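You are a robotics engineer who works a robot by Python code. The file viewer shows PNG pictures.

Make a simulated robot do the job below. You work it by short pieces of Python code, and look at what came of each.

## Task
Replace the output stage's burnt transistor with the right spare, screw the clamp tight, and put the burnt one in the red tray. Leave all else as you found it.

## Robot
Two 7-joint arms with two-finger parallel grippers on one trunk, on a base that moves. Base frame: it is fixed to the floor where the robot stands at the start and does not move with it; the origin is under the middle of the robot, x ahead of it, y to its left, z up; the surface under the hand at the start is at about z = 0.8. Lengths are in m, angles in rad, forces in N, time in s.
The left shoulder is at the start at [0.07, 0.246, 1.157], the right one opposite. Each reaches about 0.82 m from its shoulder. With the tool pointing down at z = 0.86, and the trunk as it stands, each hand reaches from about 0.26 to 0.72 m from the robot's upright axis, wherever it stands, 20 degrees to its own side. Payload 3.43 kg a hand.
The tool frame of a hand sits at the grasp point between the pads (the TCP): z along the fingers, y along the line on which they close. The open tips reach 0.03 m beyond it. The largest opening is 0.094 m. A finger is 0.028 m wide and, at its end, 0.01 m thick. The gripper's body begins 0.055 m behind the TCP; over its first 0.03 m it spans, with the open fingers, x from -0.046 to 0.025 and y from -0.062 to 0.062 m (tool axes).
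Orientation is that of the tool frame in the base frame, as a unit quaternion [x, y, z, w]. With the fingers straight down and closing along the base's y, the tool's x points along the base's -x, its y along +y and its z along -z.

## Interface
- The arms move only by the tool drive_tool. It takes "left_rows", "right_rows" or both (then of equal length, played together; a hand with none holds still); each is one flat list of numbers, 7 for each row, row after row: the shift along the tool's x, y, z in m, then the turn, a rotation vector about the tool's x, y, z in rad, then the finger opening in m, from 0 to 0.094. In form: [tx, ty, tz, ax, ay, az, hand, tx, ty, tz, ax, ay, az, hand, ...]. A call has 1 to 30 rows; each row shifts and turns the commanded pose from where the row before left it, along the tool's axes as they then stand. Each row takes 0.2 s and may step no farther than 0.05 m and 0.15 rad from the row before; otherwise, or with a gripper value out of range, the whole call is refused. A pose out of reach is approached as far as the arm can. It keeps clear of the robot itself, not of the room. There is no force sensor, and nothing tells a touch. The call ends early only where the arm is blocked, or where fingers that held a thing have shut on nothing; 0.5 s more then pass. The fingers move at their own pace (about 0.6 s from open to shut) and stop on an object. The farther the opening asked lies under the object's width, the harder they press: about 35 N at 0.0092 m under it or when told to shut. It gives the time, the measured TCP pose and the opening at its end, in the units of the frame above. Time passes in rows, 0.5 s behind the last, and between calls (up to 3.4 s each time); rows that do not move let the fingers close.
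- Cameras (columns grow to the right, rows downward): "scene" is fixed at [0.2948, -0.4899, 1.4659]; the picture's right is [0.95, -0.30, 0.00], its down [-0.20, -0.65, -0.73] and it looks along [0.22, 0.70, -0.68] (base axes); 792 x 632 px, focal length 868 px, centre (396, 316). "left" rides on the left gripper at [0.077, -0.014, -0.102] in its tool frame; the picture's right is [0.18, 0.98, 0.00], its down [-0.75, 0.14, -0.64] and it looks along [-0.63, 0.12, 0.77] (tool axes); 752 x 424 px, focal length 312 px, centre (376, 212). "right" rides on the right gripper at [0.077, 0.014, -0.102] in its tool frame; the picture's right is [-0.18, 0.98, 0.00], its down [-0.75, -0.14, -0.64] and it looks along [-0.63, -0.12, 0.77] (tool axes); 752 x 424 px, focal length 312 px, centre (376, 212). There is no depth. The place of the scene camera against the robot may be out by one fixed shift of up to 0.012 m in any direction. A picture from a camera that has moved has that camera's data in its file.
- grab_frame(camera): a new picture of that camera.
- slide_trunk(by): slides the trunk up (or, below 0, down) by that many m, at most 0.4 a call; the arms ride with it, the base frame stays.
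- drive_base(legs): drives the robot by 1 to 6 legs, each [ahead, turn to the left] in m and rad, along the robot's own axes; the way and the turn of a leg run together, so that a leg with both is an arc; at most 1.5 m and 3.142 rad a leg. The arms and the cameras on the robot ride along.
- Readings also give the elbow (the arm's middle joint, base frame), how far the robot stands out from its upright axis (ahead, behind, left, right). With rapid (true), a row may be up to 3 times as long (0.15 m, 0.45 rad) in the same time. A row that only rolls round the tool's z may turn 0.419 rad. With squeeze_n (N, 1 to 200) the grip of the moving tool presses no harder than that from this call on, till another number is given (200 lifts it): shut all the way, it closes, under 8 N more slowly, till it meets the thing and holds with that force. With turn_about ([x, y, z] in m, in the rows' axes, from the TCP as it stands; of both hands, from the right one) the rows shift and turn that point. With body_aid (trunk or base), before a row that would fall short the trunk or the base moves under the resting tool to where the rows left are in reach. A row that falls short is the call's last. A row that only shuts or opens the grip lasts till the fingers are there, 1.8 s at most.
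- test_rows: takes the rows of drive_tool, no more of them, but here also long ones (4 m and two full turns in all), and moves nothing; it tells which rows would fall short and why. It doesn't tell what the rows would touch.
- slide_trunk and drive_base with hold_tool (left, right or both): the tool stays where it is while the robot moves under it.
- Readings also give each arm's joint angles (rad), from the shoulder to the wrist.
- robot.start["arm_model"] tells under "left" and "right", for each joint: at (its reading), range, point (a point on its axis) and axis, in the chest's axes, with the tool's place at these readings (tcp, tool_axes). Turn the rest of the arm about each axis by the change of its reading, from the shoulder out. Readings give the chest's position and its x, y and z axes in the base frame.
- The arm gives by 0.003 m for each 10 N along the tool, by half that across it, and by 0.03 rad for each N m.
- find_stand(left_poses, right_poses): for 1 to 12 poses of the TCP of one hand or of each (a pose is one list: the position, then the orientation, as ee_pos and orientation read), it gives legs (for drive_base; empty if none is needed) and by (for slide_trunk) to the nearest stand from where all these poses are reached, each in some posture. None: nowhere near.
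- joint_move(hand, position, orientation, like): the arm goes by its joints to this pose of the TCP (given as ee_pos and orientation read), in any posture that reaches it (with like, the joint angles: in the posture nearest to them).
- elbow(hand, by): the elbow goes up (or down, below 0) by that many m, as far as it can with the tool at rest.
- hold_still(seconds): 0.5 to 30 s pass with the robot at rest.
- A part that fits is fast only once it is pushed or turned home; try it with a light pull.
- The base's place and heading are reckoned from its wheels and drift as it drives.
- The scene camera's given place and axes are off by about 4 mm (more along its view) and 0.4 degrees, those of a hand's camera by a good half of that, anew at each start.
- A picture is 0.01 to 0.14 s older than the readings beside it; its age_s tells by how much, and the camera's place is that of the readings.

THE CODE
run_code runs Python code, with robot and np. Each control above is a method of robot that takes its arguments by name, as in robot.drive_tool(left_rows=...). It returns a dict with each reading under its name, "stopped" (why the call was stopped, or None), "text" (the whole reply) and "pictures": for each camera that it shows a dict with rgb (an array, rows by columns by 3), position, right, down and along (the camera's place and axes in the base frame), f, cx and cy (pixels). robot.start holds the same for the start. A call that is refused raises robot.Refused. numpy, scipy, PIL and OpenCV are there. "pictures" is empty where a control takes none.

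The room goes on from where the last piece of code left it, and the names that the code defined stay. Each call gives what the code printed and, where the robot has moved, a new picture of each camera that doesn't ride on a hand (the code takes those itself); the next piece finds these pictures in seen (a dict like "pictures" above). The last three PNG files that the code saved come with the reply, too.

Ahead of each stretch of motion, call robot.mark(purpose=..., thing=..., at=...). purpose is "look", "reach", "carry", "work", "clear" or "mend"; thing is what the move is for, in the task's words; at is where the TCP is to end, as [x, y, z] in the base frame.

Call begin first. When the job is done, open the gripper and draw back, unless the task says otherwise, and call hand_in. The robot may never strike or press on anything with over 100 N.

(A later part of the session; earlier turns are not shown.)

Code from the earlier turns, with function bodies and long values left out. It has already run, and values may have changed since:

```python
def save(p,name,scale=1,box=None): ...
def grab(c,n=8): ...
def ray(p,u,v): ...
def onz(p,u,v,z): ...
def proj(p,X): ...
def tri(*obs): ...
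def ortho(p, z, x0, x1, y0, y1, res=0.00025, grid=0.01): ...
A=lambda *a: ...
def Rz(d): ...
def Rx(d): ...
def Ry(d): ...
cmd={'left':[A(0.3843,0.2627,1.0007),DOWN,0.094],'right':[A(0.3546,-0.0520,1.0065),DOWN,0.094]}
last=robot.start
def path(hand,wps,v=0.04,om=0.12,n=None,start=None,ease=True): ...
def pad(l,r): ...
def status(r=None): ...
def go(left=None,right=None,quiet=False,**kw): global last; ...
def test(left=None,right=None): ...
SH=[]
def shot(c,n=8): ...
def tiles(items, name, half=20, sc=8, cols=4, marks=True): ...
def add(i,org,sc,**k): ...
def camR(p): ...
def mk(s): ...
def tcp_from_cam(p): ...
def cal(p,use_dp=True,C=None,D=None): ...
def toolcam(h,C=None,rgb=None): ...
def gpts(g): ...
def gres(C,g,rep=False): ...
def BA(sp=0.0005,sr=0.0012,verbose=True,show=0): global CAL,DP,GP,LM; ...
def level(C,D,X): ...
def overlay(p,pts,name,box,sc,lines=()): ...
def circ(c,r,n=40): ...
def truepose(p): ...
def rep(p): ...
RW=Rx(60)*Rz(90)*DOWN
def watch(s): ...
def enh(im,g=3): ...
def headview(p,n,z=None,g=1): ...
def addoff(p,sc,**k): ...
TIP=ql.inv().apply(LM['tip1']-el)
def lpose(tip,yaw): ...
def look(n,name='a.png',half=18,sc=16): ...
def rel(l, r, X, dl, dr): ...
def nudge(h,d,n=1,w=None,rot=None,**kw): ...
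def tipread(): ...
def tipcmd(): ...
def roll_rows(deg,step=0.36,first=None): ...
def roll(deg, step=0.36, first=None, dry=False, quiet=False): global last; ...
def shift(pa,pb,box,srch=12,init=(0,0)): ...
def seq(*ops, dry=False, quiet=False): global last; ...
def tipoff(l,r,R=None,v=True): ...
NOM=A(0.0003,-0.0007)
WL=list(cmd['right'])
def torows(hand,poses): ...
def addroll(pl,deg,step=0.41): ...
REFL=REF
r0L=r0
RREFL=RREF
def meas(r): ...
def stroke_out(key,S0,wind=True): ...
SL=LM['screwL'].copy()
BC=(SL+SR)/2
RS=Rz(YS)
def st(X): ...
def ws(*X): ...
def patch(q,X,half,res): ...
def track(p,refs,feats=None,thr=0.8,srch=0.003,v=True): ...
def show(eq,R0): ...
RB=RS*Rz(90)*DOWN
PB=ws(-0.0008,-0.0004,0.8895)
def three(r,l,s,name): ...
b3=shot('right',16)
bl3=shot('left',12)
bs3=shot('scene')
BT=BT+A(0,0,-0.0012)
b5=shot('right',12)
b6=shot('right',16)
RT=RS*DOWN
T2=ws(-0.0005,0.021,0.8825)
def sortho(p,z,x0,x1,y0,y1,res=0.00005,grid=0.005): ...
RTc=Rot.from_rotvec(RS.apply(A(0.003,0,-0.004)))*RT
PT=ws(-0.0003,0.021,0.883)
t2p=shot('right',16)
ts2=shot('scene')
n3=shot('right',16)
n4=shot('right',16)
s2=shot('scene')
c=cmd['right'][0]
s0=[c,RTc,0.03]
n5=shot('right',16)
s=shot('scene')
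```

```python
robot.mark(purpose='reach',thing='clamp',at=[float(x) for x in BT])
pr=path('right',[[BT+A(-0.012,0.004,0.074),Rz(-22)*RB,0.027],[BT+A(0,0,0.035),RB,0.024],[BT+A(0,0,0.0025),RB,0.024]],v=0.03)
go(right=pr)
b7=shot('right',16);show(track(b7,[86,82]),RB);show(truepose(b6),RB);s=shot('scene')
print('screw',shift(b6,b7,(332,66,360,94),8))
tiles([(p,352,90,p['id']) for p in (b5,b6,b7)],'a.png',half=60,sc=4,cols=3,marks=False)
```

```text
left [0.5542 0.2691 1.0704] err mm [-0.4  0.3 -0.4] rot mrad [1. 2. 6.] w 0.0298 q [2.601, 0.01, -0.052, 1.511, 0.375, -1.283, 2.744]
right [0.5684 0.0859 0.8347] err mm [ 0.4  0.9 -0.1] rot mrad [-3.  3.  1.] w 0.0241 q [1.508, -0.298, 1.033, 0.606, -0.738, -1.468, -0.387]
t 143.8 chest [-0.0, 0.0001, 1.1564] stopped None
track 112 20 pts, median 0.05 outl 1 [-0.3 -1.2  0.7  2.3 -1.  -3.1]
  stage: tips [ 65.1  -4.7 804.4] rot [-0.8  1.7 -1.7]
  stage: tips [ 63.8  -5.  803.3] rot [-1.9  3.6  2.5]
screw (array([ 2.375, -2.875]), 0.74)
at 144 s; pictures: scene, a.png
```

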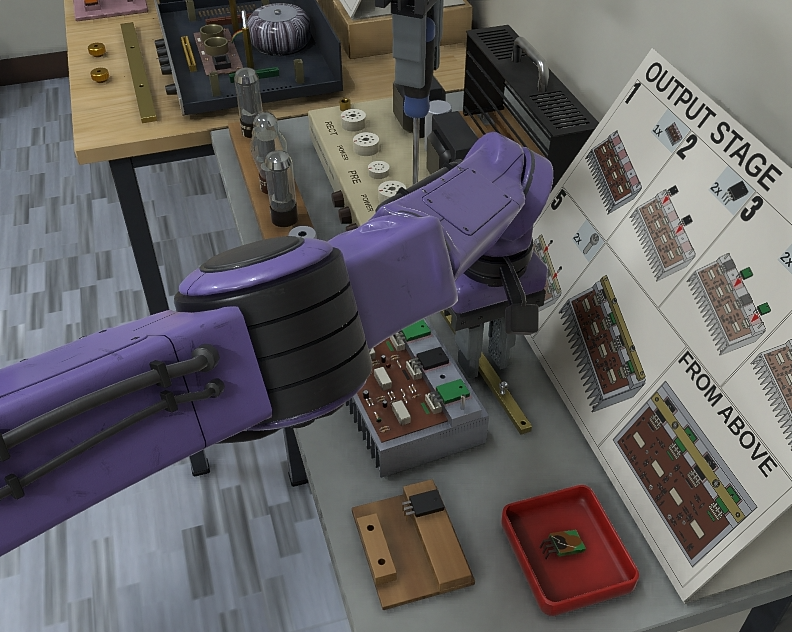

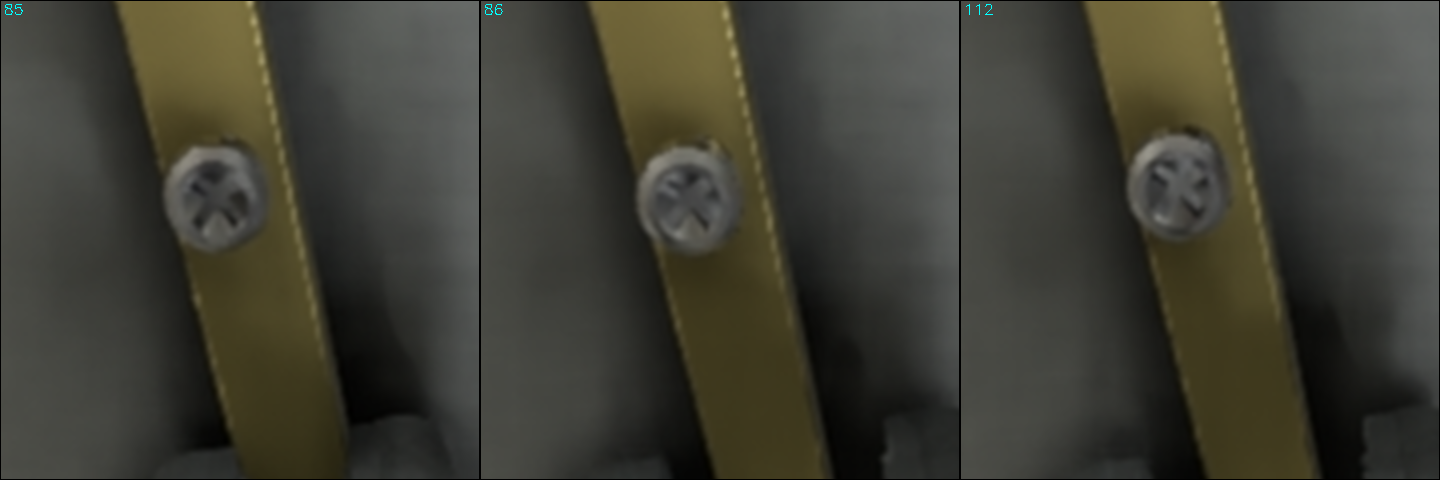

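```python
for i,rf in ((73,[71]),(76,[71,73]),(79,[71,73]),(85,[82]),(86,[82]),(112,[82,86])): show(track(SH[i],rf),RB)
d=truepose(SH[85])[0]-truepose(b7)[0];print(d)
assert np.abs(d).max()<0.004
P_=cmd['right'][0]+d*A(0.5,1,0.9)
go(right=[[P_,RB,0.024],[P_,RB,0.021],[P_,RB,0.0]],squeeze_n=25)
b8=shot('right',12);show(track(b8,[85,82]),RB)
assert 0.010<last['right_width']<0.0125
robot.mark(purpose='carry',thing='clamp',at=[float(x) for x in PB])
pr=[[P_+A(0,0,0.004),RB,0.0]]
pr+=path('right',[[BT+A(-0.004,0,0.062),RB,0.0],[PB+A(0.02,0,0.029),RB,0.0],[PB+A(0,0,0.0195),RB,0.0]],v=0.02,start=pr[0])
for p_ in pr: print(st(p_[0]),end=' ')
go(right=pr)
b9=shot('right',16);show(track(b9,[79,73]),RB);show(truepose(b3),RB);l=shot('left',12);s=shot('scene')
three(b3,bl3,bs3,'a.png');three(b9,l,s,'b.png')
```

```text
track 73 30 pts, median 0.18 outl 3 [ 1.   0.4 -0.6 -0.5 -3.1 -0.5]
  stage: tips [ -0.6   1.  859. ] rot [-2.   2.7  0.6]
track 76 30 pts, median 0.07 outl 0 [ 0.3 -0.7 -0.9 -0.8 -0.1 -0.3]
  stage: tips [ -0.2   0.5 865.5] rot [-3.7  3.2  0.9]
track 79 29 pts, median 0.02 outl 1 [ 0.  -1.1 -0.8  0.   0.3 -0.1]
  stage: tips [ -1.    1.4 876.9] rot [-1.4  5.  -0.1]
track 85 18 pts, median 0.07 outl 1 [-0.1 -0.4 -0.4  0.4 -2.1 -0.9]
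  stage: tips [ 64.9  -4.9 802.3] rot [-1.7  1.4 -2.6]
track 86 18 pts, median 0.10 outl 1 [-0.1  0.3 -1.7 -0.1 -1.9 -4.9]
  stage: tips [ 64.3  -4.8 801.6] rot [-2.2  1.7 -2.4]
track 112 20 pts, median 0.02 outl 1 [-0.2 -1.1  0.7  1.7 -0.2 -2.9]
  stage: tips [ 65.   -4.6 804.2] rot [-1.4  2.5 -1.5]
[-0.0001 -0.0003 -0.0019]
left [0.5541 0.269  1.0704] err mm [-0.5  0.2 -0.4] rot mrad [1. 2. 6.] w 0.0298 q [2.601, 0.01, -0.052, 1.511, 0.375, -1.283, 2.744]
right [0.5687 0.084  0.8328] err mm [ 0.7 -0.7 -0.3] rot mrad [-2.  4.  1.] w 0.0113 q [1.503, -0.302, 1.031, 0.597, -0.738, -1.466, -0.391]
t 145.2 chest [-0.0001, 0.0, 1.1564] stopped None
track 114 19 pts, median 0.02 outl 0 [-1.2 -0.3 -1.   0.5 -2.5 -2.7]
  stage: tips [ 65.   -4.8 802.1] rot [-1.2  3.5 -2. ]
[ 0.0649 -0.0062  0.8371] [ 0.0649 -0.0062  0.8464] [ 0.0643 -0.006   0.8637] [ 0.063  -0.0058  0.8801] [ 0.0612 -0.0056  0.8932] [ 0.0534 -0.005   0.9045] [ 0.0368 -0.0036  0.9142] [ 0.0195 -0.0022  0.9185] [ 0.006  -0.001   0.9139] [-0.0008 -0.0004  0.909 ] left [0.5544 0.269  1.0703] err mm [-0.2  0.2 -0.5] rot mrad [1. 2. 6.] w 0.0298 q [2.601, 0.01, -0.052, 1.511, 0.377, -1.283, 2.744]
right [0.5023 0.0848 0.9079] err mm [ 0.3  0.1 -1.1] rot mrad [-2.  4.  1.] w 0.0113 q [1.803, -0.093, 1.08, 1.208, -0.735, -1.422, -0.094]
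t 147.8 chest [0.0002, 0.0, 1.1562] stopped None
track 115 30 pts, median 0.07 outl 2 [-0.1 -0.2 -0.5  1.2  0.4 -0. ]
  stage: tips [ -1.5   0.6 877.4] rot [-0.8  4.7 -0. ]
  stage: tips [ -1.    1.4 876.9] rot [-1.4  5.  -0.1]
at 148 s; pictures: scene, a.png, b.png
```

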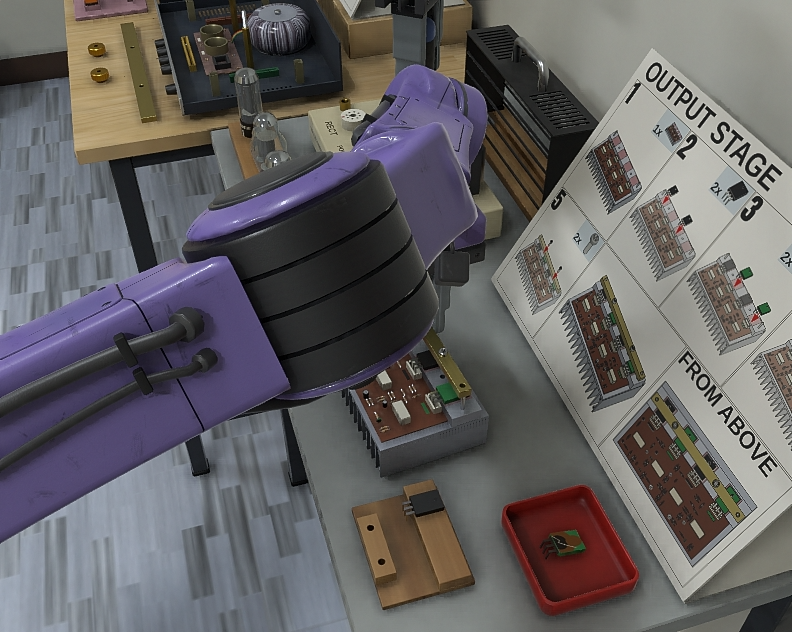

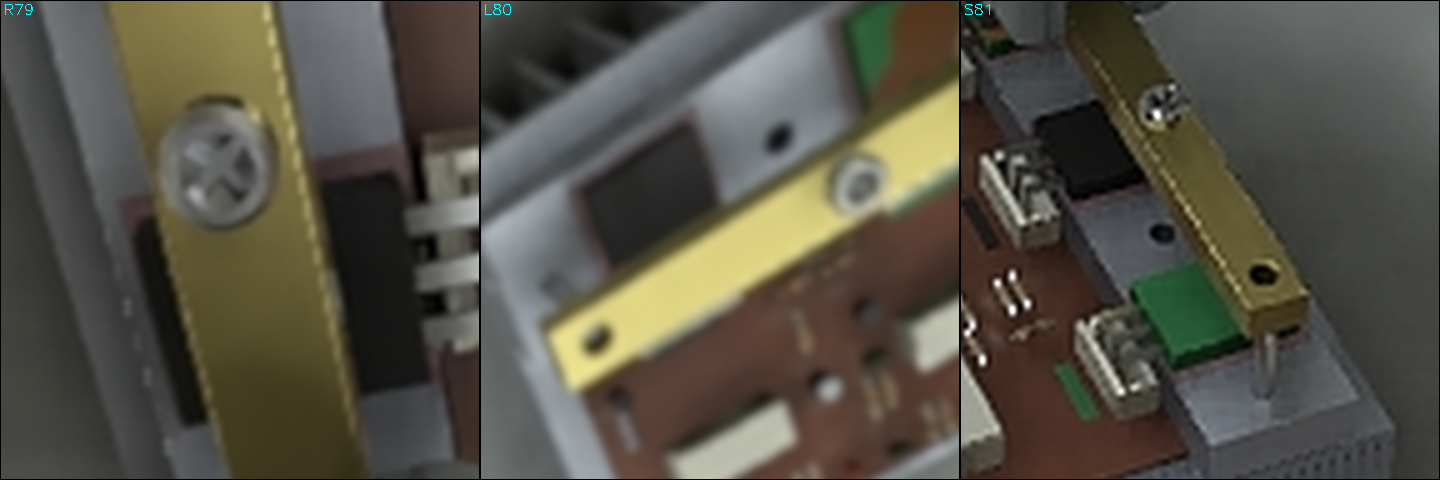

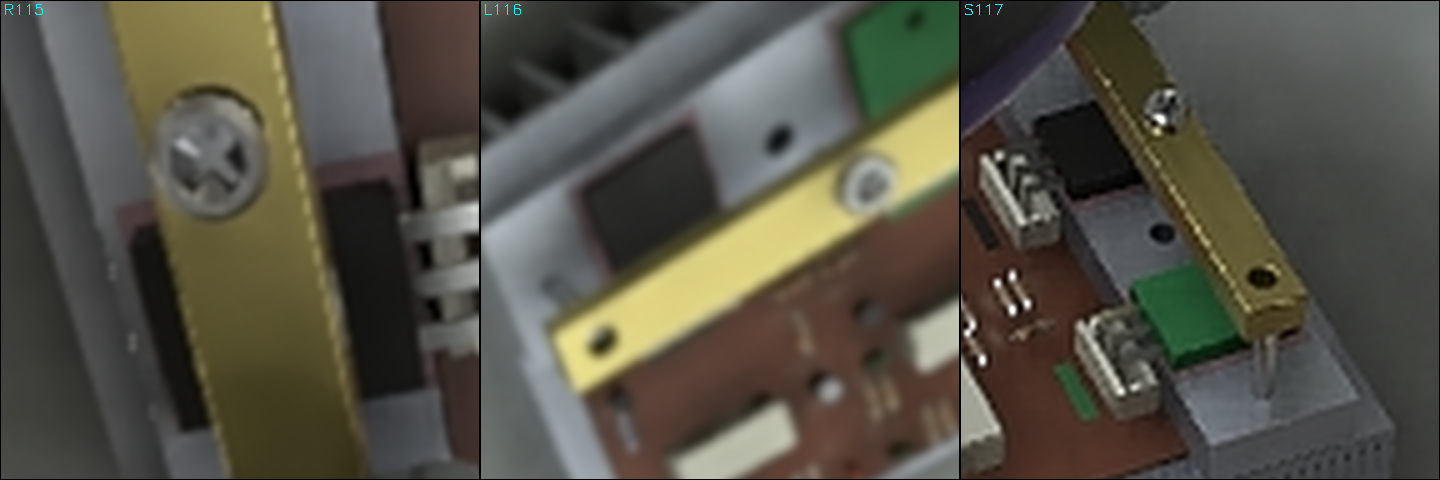

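```python
def tp(p,c,u,v,sc=5,half=48): return c[0]+u/sc-half,c[1]+v/sc-half
for i in (74,77,80,116): track(SH[i],[70])
Sc=cal(SH[0])
def hole(p,uv,z,r=5):
    u,v=uv;g=p['rgb'][...,:2].astype(float).mean(2)
    for _ in range(3):
        Y,X=np.mgrid[int(v)-r:int(v)+r+1,int(u)-r:int(u)+r+1];w=g[Y,X];m=((X+.5-u)**2+(Y+.5-v)**2)<3.9**2
        w=np.clip(np.percentile(w[m],85)*0.85-w,0,None)*m;u=((X+.5)*w).sum()/w.sum();v=((Y+.5)*w).sum()/w.sum()
    return (st(onz(cal(p),u,v,z))*1e3).round(1)
print('R on pins',st(onz(Sc,*tp(0,(450,378),306,321),0.8715))*1e3,'lifted',hole(SH[81],tp(0,(450,378),304,274),0.883),'now',hole(SH[117],tp(0,(450,378),302,278),0.8835))
print('L on pins',st(onz(cal(SH[77]),*tp(0,(530,52),100,313),0.8715))*1e3,'lifted',hole(SH[80],tp(0,(530,52),116,339),0.883),'now',hole(SH[116],tp(0,(530,52),121,341),0.8835))
print('pin R foot',st(onz(Sc,375+701/8,295+908/8,0.8517))*1e3)
```

```text
track 74 10 pts, median 0.11 outl 0 [ 0.2 -0.   0.  -0.   0.1  0.6]
track 77 14 pts, median 0.12 outl 0 [ 0.1 -0.   0.2 -0.5 -0.1  0.2]
track 80 14 pts, median 0.10 outl 1 [ 0.2 -0.1  0.1 -0.4  0.3  0.3]
track 116 14 pts, median 0.15 outl 0 [ 0.1 -0.2  0.1 -0.5 -0.3 -0.2]
R on pins [  0.0344 -86.5828 871.5   ] lifted [ -0.8 -85.6 883. ] now [ -1.5 -86.6 883.5]
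L on pins [ -0.0041  87.2841 871.5   ] lifted [ -1.5  88.1 883. ] now [ -1.8  87.4 883.5]
pin R foot [  0.5449 -86.652  851.7   ]
at 148 s; pictures: none, as the robot has not moved
```

```python
def barlook(name='a.png'):
    r=shot('right',12);e=track(r,[79,73,76,115],v=False);show(e,RB);l=shot('left',12);track(l,[70],v=False);s=shot('scene',4)
    z=e[0][2]-0.03+0.0061
    print('holes R',hole(s,proj(cal(s),ws(0,-0.0868,z)),z),'L',hole(l,proj(cal(l),ws(0,0.0872,z)),z))
    three(r,l,s,name);return r,l,s,st(e[0]+e[1].apply(A(0,0,.03)))
nudge('right',RS.apply(A(0.0014,0,-0.003)),n=1)
r,l,s,e=barlook()
```

```text
left [0.5544 0.269  1.0703] err mm [-0.2  0.2 -0.5] rot mrad [1. 2. 6.] w 0.0298 q [2.601, 0.01, -0.052, 1.511, 0.377, -1.283, 2.744]
right [0.5045 0.0854 0.9058] err mm [ 1.1  0.5 -0.2] rot mrad [-2.  4.  1.] w 0.0113 q [1.798, -0.094, 1.077, 1.199, -0.737, -1.421, -0.101]
t 148.3 chest [0.0002, 0.0, 1.1562] stopped None
  stage: tips [  0.1   0.1 875. ] rot [-0.   5.4 -0.5]
holes R [  0.1 -86.8 881.1] L [ -0.3  87.  881.1]
at 148 s; pictures: scene, a.png
```

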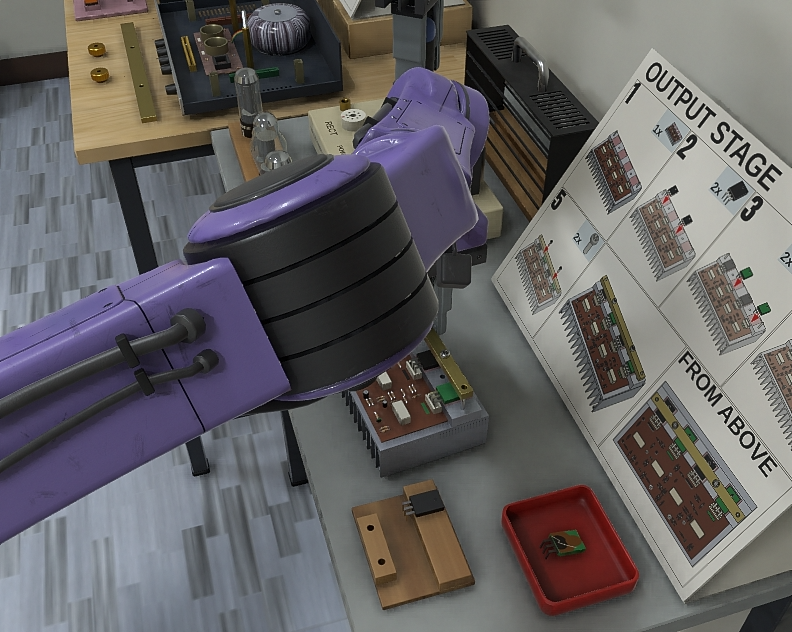

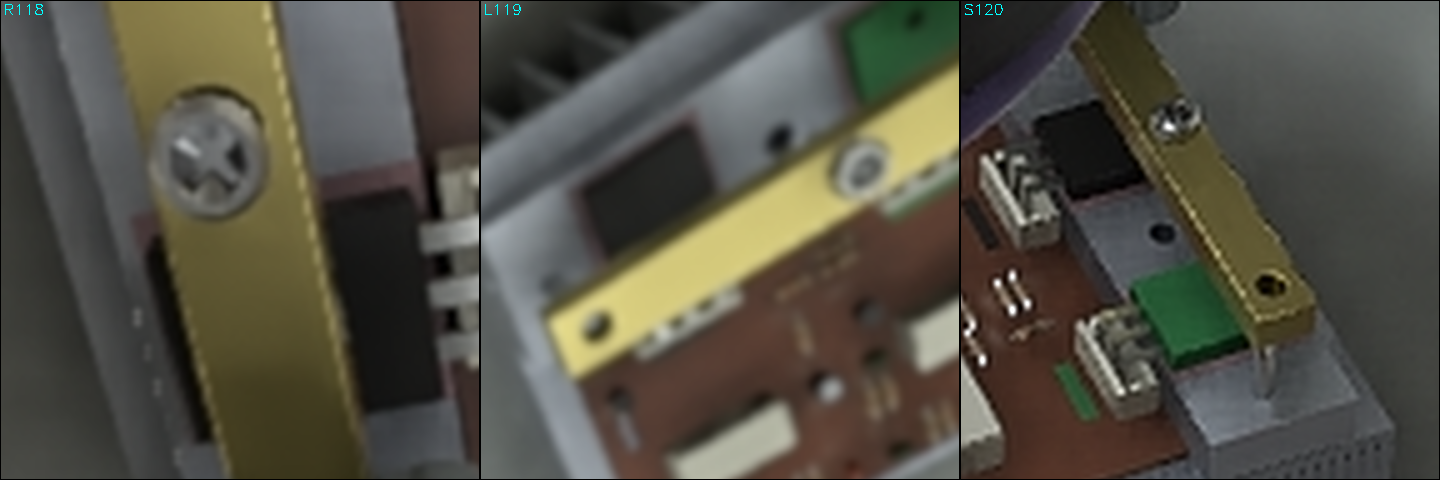

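```python
nudge('right',A(0,0,-0.008),n=3,quiet=True)
r,l,s,e=barlook()
assert e[2]<0.8682
nudge('right',RS.apply(A(-0.5*(e[0]+0.0001),-0.5*(e[1]-0.0003),0.8582-e[2])),n=3)
r,l,s,e=barlook('b.png')
```

```text
stage: tips [  0.6   0.8 866.8] rot [-0.3  4.3  0.8]
holes R [  0.7 -86.5 872.8] L [ -0.5  87.8 872.8]
left [0.5539 0.269  1.0706] err mm [-0.7  0.2 -0.2] rot mrad [-1. -2.  6.] w 0.0298 q [2.601, 0.01, -0.052, 1.511, 0.377, -1.283, 2.744]
right [0.5041 0.0847 0.8896] err mm [1.  0.1 0.2] rot mrad [-3.  6.  1.] w 0.0113 q [1.77, -0.105, 1.058, 1.183, -0.757, -1.389, -0.115]
t 150.2 chest [-0.0004, 0.0, 1.1563] stopped None
  stage: tips [  0.5   0.2 859.2] rot [-0.3  3.4  1.2]
holes R [  0.  -87.3 865.3] L [  1.   86.9 865.3]
at 150 s; pictures: scene, a.png, b.png
```

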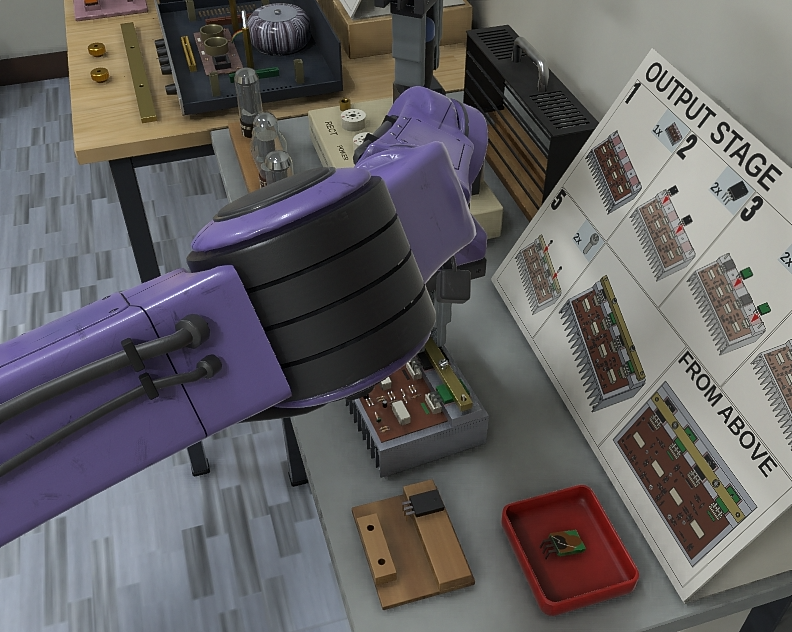

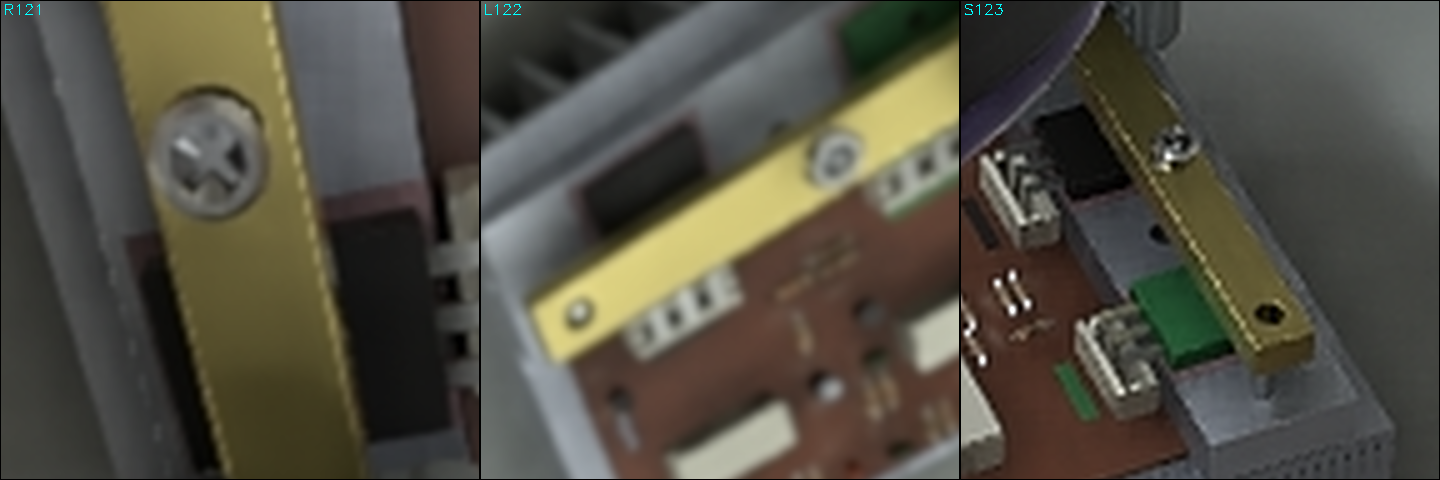

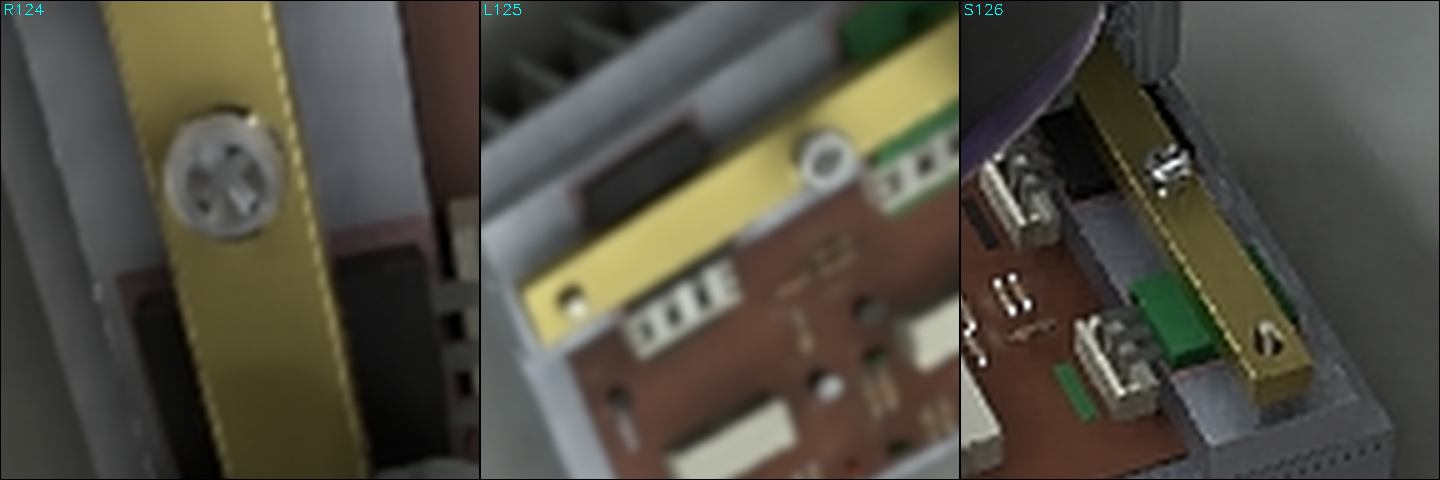

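```python
c=cmd['right'][0];s0=[c,RB,0.03]
robot.mark(purpose='clear',thing='clamp',at=[float(x) for x in WL[0]])
go(right=[s0]+path('right',[[A(BC[0],BC[1],0.908),RB,0.03]],n=2,start=s0))
c1=shot('right',24);show(track(c1,[71]),RB);l=shot('left',12);track(l,[70]);s=shot('scene')
def hv(p,y,z=0.8713): return sortho(p,z,-0.007,0.007,y-0.007,y+0.007,0.00004,0.002)[:345,:345]
save(np.vstack([np.hstack([hv(p,y) for p in ps]) for y,ps in ((0.044,(SH[71],c1,SH[70],l)),(-0.044,(SH[71],c1,SH[69],s)))]),'a.png')
```

```text
left [0.5542 0.269  1.0704] err mm [-0.4  0.2 -0.4] rot mrad [1. 2. 6.] w 0.0298 q [2.601, 0.01, -0.052, 1.511, 0.377, -1.283, 2.744]
right [0.5025 0.0867 0.908 ] err mm [-0.2  1.5  0. ] rot mrad [-3.  3.  1.] w 0.0301 q [1.808, -0.099, 1.068, 1.203, -0.726, -1.412, -0.105]
t 151.6 chest [-0.0001, 0.0, 1.1562] stopped None
track 127 29 pts, median 0.18 outl 0 [ 0.6 -1.6 -0.2 -0.7 -0.3  0.8]
  stage: tips [ -0.8   1.3 876.6] rot [0.1 3.7 0.5]
track 128 17 pts, median 0.10 outl 2 [ 0.3  0.1  0.4 -0.7 -0.1  0.4]
at 152 s; pictures: scene, a.png
```

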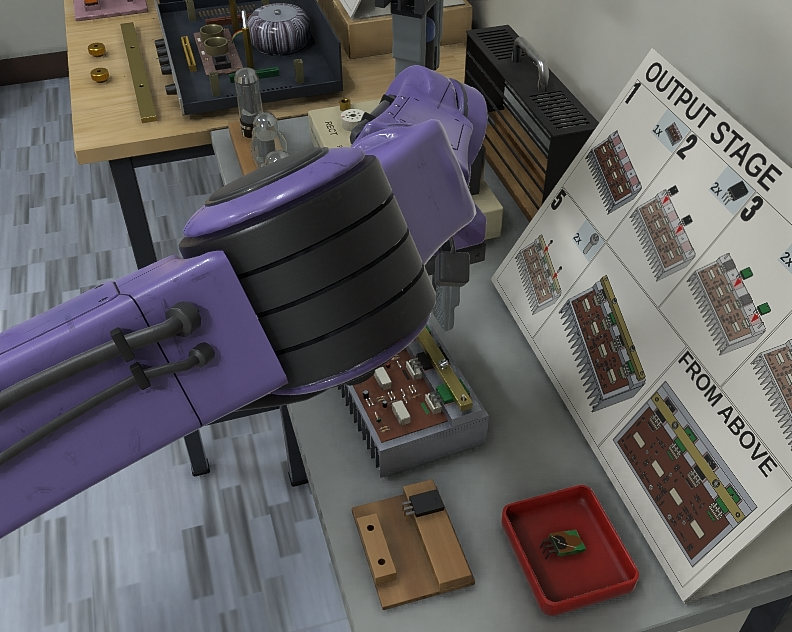

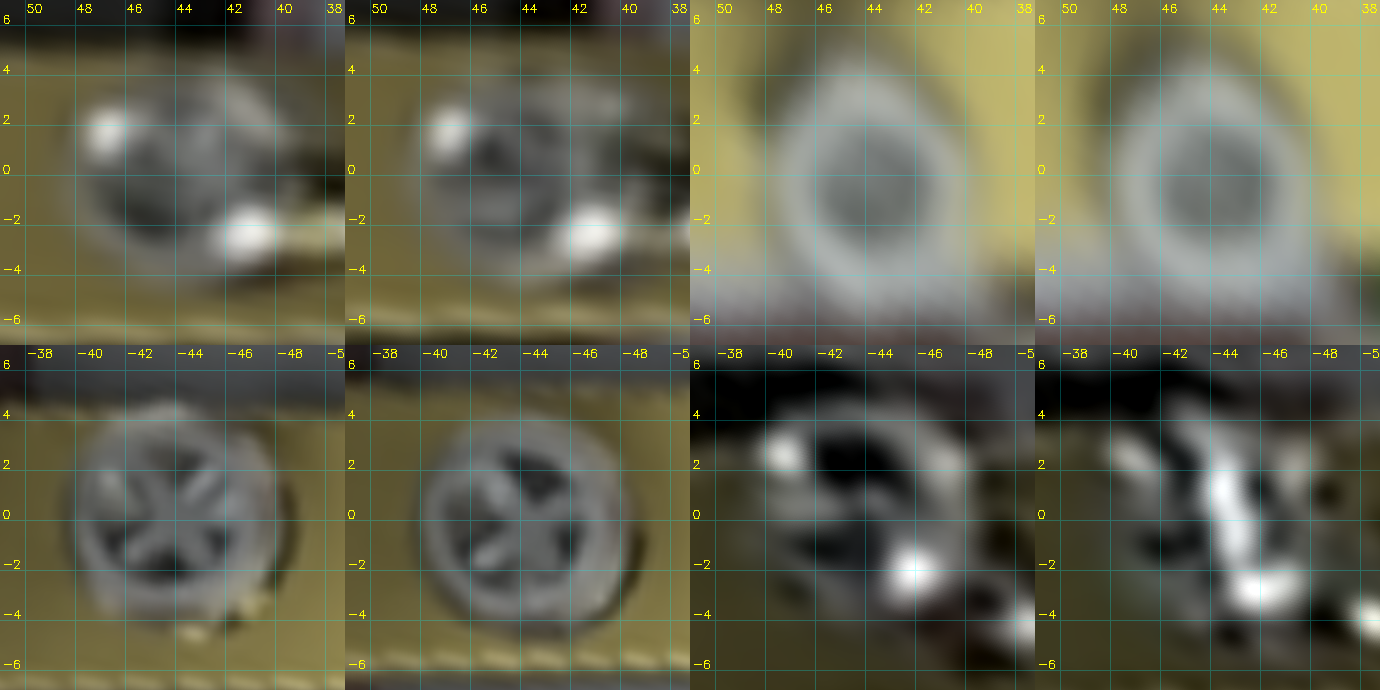

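```python
pr=path('right',[[A(BC[0],BC[1]-0.008,0.925),Rx(12)*RB,0.04],[WL[0],RW,0.07]],v=0.025)
tL=SL+A(0.0003,0.0,0.0068)
pl=[list(cmd['left'])]*7+path('left',[lpose(SL+A(0.004,0.018,0.024),139.8),lpose(tL,139.8)],v=0.03)
print(len(pl),len(pr));test(left=pl,right=pr)
for a_,b_ in zip(*pad(pl,pr)): print(a_[0]+a_[1].apply(TIP),b_[0]+b_[1].apply(A(0,0,-0.2)),np.linalg.norm(a_[0]+a_[1].apply(A(0.1,-0.014,-0.1))-b_[0]-b_[1].apply(A(0,0,-0.2))).round(3))
```

```text
15 12
every row is in reach
[0.555 0.27  0.895] [0.5027 0.0744 1.1118] 0.205
[0.555 0.27  0.895] [0.5027 0.0529 1.118 ] 0.219
[0.555 0.27  0.895] [0.5029 0.0308 1.1209] 0.235
[0.555 0.27  0.895] [0.5036 0.0099 1.121 ] 0.251
[0.555 0.27  0.895] [ 0.5039 -0.0103  1.119 ] 0.268
[0.555 0.27  0.895] [ 0.5039 -0.0296  1.115 ] 0.285
[0.555 0.27  0.895] [ 0.5036 -0.0477  1.109 ] 0.302
[0.5488 0.2584 0.895 ] [ 0.503  -0.0644  1.1007] 0.306
[0.5375 0.2364 0.8949] [ 0.5021 -0.0795  1.0904] 0.298
[0.5267 0.2135 0.8946] [ 0.501  -0.093   1.0779] 0.29
[0.5176 0.192  0.8942] [ 0.4997 -0.1035  1.0647] 0.282
[0.5101 0.1717 0.8935] [ 0.499  -0.1081  1.0574] 0.269
[0.5043 0.1525 0.8925] [ 0.499  -0.1081  1.0574] 0.251
[0.5005 0.1364 0.8844] [ 0.499  -0.1081  1.0574] 0.232
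[0.4992 0.129  0.875 ] [ 0.499  -0.1081  1.0574] 0.222
at 152 s; pictures: scene
```

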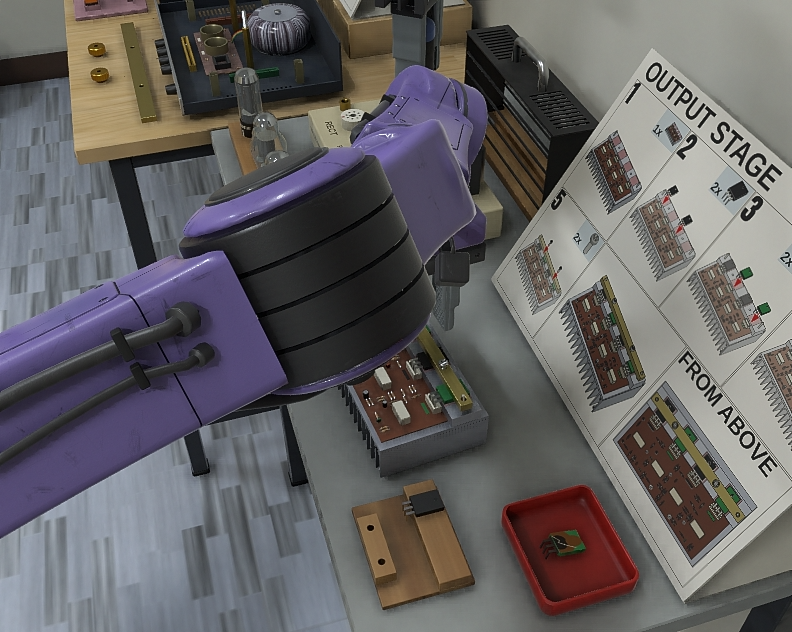

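```python
robot.mark(purpose='reach',thing='left clamp screw',at=[float(x) for x in pl[-1][0]])
go(left=pl[3:],right=pr)
REF=REFL;r0=r0L;RREF=RREFL
def meas(r):
    bg=shift(r0,r,(376,14,402,52),7);b=np.round(bg[0]);hd=shift(r0,r,(350,25,365,32),5,(b[0]+1,b[1]+3));dv=shift(r0,r,(354,52,367,62),6,(b[0]+1,b[1]+3))
    print('head',hd[0]-bg[0],hd[1],'driver',dv[0]-bg[0],dv[1],'bg',bg);return (hd[0]-bg[0])[1],(dv[0]-bg[0])[1]
l,r=look('screwL');x=tipoff(l,r);meas(r)
```

```text
left [0.4983 0.1294 1.0505] err mm [-0.5  1.6 -0.3] rot mrad [-1. -2.  7.] w 0.0298 q [2.735, -0.229, 0.164, 1.726, 0.482, -1.147, 2.906]
right [0.4991 0.0657 0.9569] err mm [ 0.1  0.6 -0.5] rot mrad [ 1. -2.  4.] w 0.0711 q [1.374, 0.581, 1.517, 1.662, -0.77, -0.679, -0.796]
t 154.6 chest [-0.0002, -0.0001, 1.157] stopped None
tipoff [-1.6  1.9  5.7] res [-0.1 -0.3  0.3  0. ] [0.99, 0.82] (array([-0.25,  0.  ]), 0.84) 0.83 0.97
head [1.    6.375] 0.93 driver [-1.   0.5] 0.32 bg (array([-0.875,  0.5  ]), 0.93)
at 155 s; pictures: scene, a.png
```

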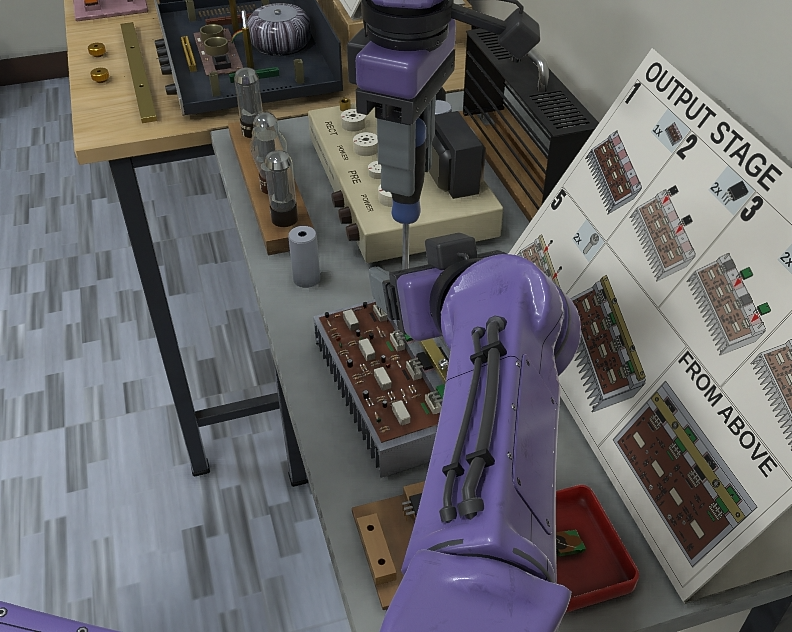

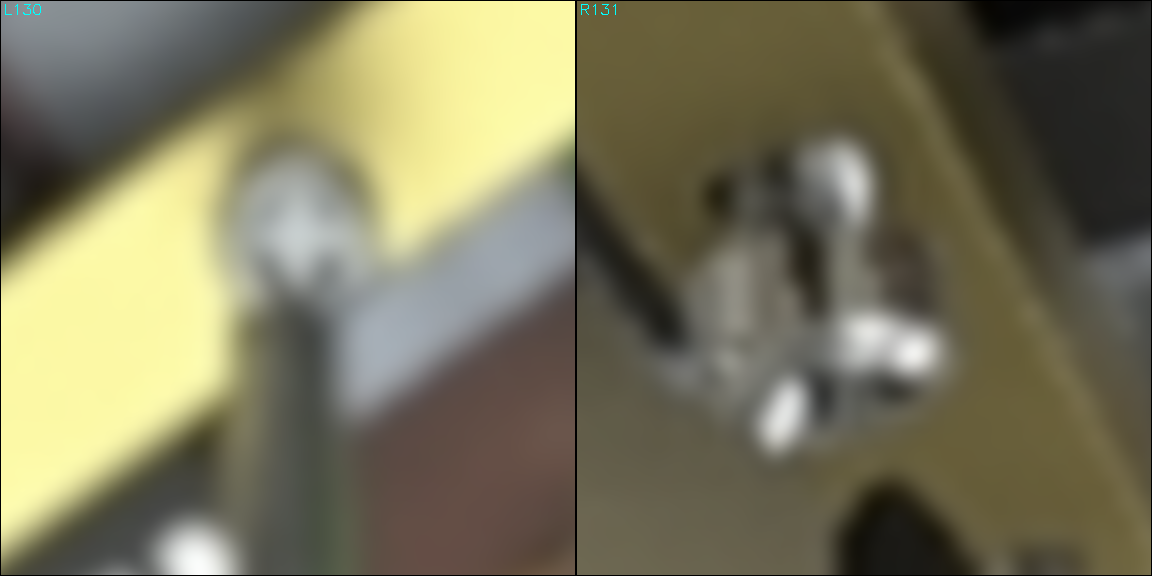

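```python
robot.mark(purpose='work',thing='left clamp screw',at=[float(x) for x in lpose(SL-A(0,0,0.0025),139.8)[0]])
seq(('m',A(0.0014,-0.0016,-0.002),1),quiet=True)
l,r=look('screwL');x=tipoff(l,r)
assert np.abs(x[:2]).max()<0.0013
seq(('m',A(-0.6*x[0],-0.6*x[1],-0.002),1),('m',A(0,0,-0.0042),2))
l,r=look('screwL','b.png');meas(r);print(tipcmd()-SL);rs0=r
seq(('r',-360,0.33,[0.3,0.5]),dry=True)
```

```text
tipoff [0.9 0.6 4.3] res [-0.1 -0.2  0.2  0. ] [0.99, 0.82] (array([-0.75,  0.  ]), 0.93) 0.84 0.95
t 156.2 tip read-cmd [-0.6  0.4  2.4] rot [ 2. -1.  6.] w 0.0298 [2.719, -0.236, 0.162, 1.723, 0.48, -1.134, 2.902]
head [0.875 6.   ] 0.94 driver [0.75  4.625] 0.91 bg (array([-1.25,  0.25]), 0.93)
[ 0.0012 -0.002  -0.0014]
every row is in reach
at 156 s; pictures: scene, a.png, b.png
```

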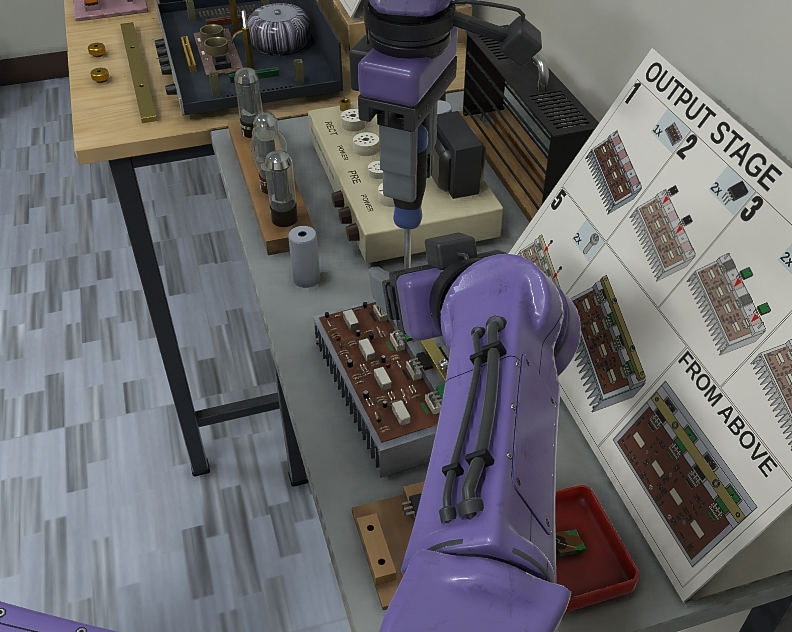

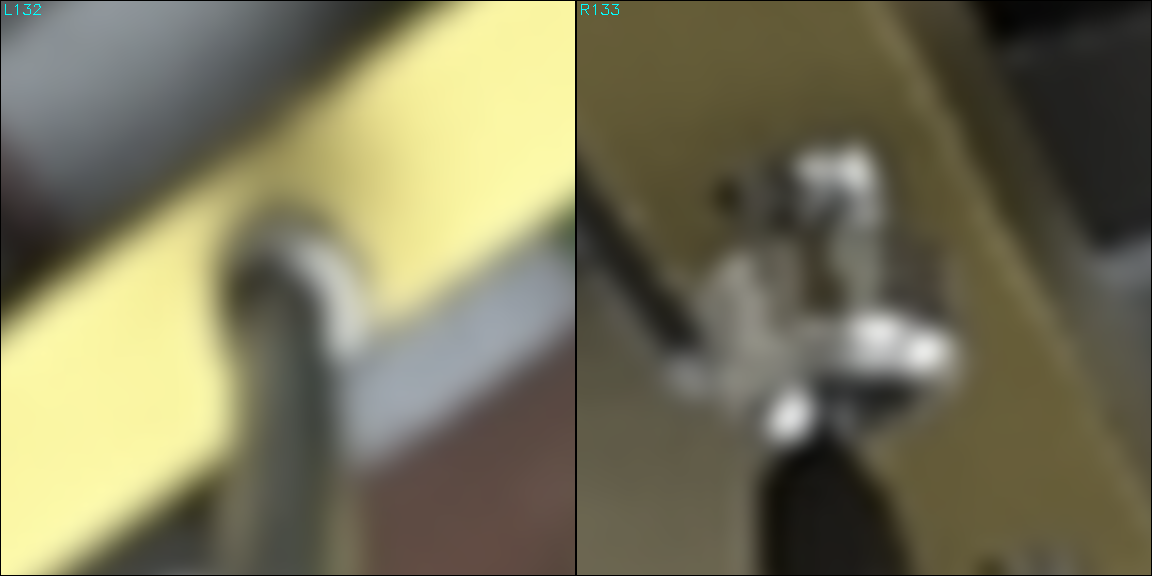

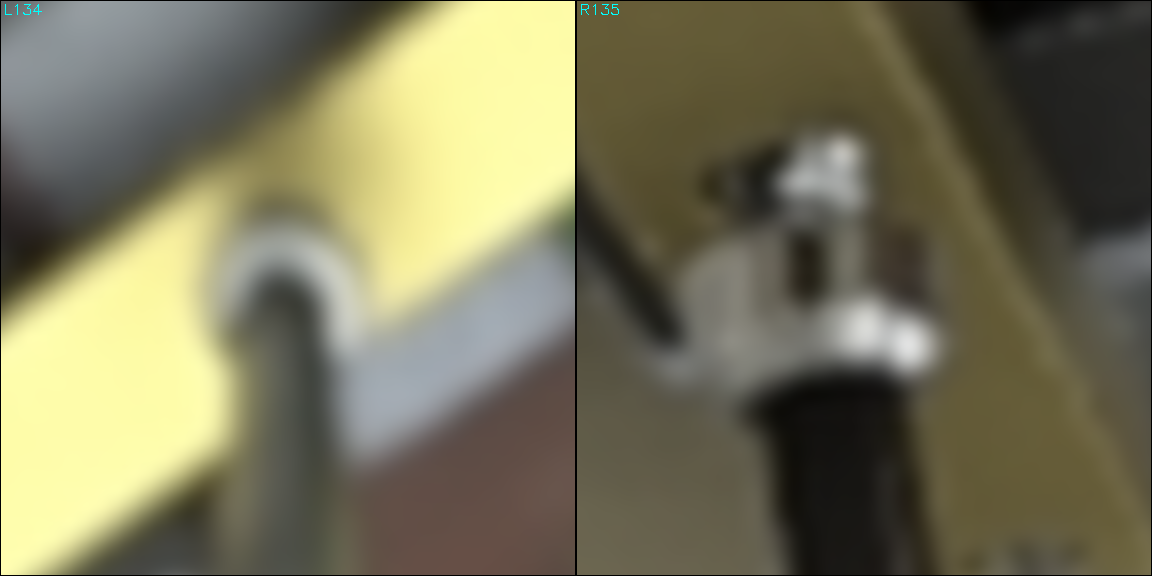

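```python
t=tipcmd()
seq(('m',A(*(SL[:2]+NOM-t[:2]),-0.0006),1),('r',-360,0.33,[0.3,0.5]))
IN={'L':360,'R':0}
l,r=look('screwL');meas(r)
tiles([(p,361,48,p['id']) for p in (rs0,r)],'a.png',half=32,sc=8,cols=2,marks=False)
```

```text
t 161.4 tip read-cmd [-0.2  0.1  2.9] rot [-0. -6. 10.] w 0.0298 [1.888, 0.667, 1.407, 1.731, -0.716, -1.899, -2.18]
head [1.  4.5] 0.94 driver [1.125 3.   ] 0.89 bg (array([-1.125, -0.625]), 0.94)
at 161 s; pictures: scene, a.png
```

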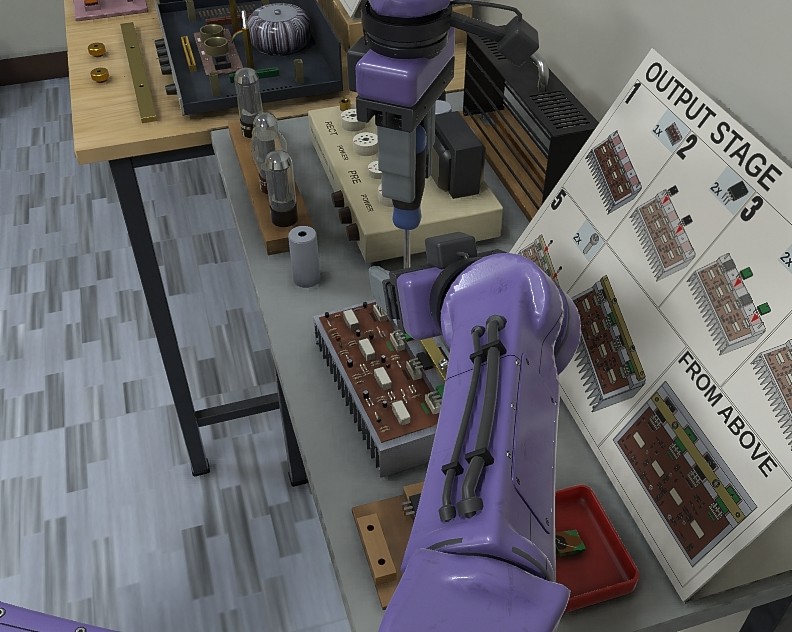

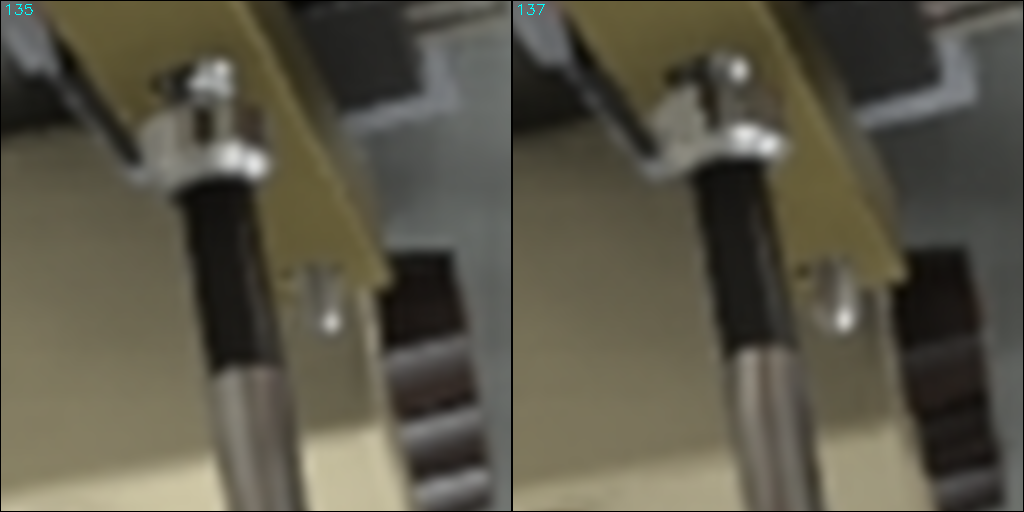

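```python
def reseat(key,S0,wind=360,push=0.0052):
    hz=0.0029-IN[key]/360*0.00072
    t=tipcmd()
    ops=[('m',A(0,0,S0[2]+hz+0.0035-t[2]),2),('r',wind,0.41)]
    assert seq(*ops,dry=True)
    seq(*ops,quiet=True)
    l=shot('left',10);r=shot('right',10);x=tipoff(l,r)
    assert np.abs(x[:2]).max()<0.003
    x=x*0.8
    t=tipcmd();back=S0[:2]+NOM-(t[:2]-x[:2])
    seq(('m',A(-x[0],-x[1],-0.002),1),('m',A(0,0,-0.0035),1),('m',A(*back,S0[2]+hz-push-(t[2]-0.0055)),1))
    rb=shot('right',10);h0,d=meas(rb)
    assert d-h0<0.3
    return rb,h0
PS=[]
for k in range(2):
    rb,h0=reseat('L',SL)
    seq(('r',-360,0.38));IN['L']+=360
    ra=shot('right',10);h1,d=meas(ra);PS+=[rb,ra]
    tiles([(p,361,48,p['id']) for p in PS],'a.png',half=32,sc=6,cols=4,marks=False)
    assert 1.0<h0-h1<2.0
```

```text
every row is in reach
tipoff [-0.6  1.5  3.8] res [-0.1 -0.3  0.2  0. ] [0.99, 0.83] (array([-1.,  0.]), 0.91) 0.83 0.98
t 166.5 tip read-cmd [ 0.5 -0.7  4.1] rot [1. 2. 6.] w 0.0298 [2.714, -0.236, 0.159, 1.717, 0.487, -1.14, 2.899]
head [0.875 4.375] 0.95 driver [0.375 3.   ] 0.91 bg (array([-0.875, -0.375]), 0.93)
t 170.8 tip read-cmd [0.9 1.3 2. ] rot [ 6. -2.  6.] w 0.0295 [1.899, 0.658, 1.391, 1.726, -0.709, -1.895, -2.187]
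head [0.875 3.125] 0.94 driver [0.875 1.375] 0.89 bg (array([-0.75, -0.25]), 0.95)
every row is in reach
tipoff [-0.3  1.9  3.3] res [-0.2 -0.7  0.5  0. ] [0.99, 0.82] (array([-0.375,  0.   ]), 0.97) 0.83 0.99
t 176.0 tip read-cmd [ 1.5 -0.2  2.5] rot [-4.  1.  6.] w 0.0295 [2.716, -0.244, 0.148, 1.721, 0.504, -1.134, 2.88]
head [0.375 2.75 ] 0.96 driver [0.125 1.375] 0.92 bg (array([-1.5  , -0.625]), 0.93)
t 180.2 tip read-cmd [-0.   1.   3.9] rot [ 4. -8.  6.] w 0.0295 [1.902, 0.661, 1.386, 1.733, -0.716, -1.883, -2.19]
head [0.5   1.375] 0.98 driver [0.375 0.   ] 0.91 bg (array([-1.125, -0.75 ]), 0.94)
at 180 s; pictures: scene, a.png
```

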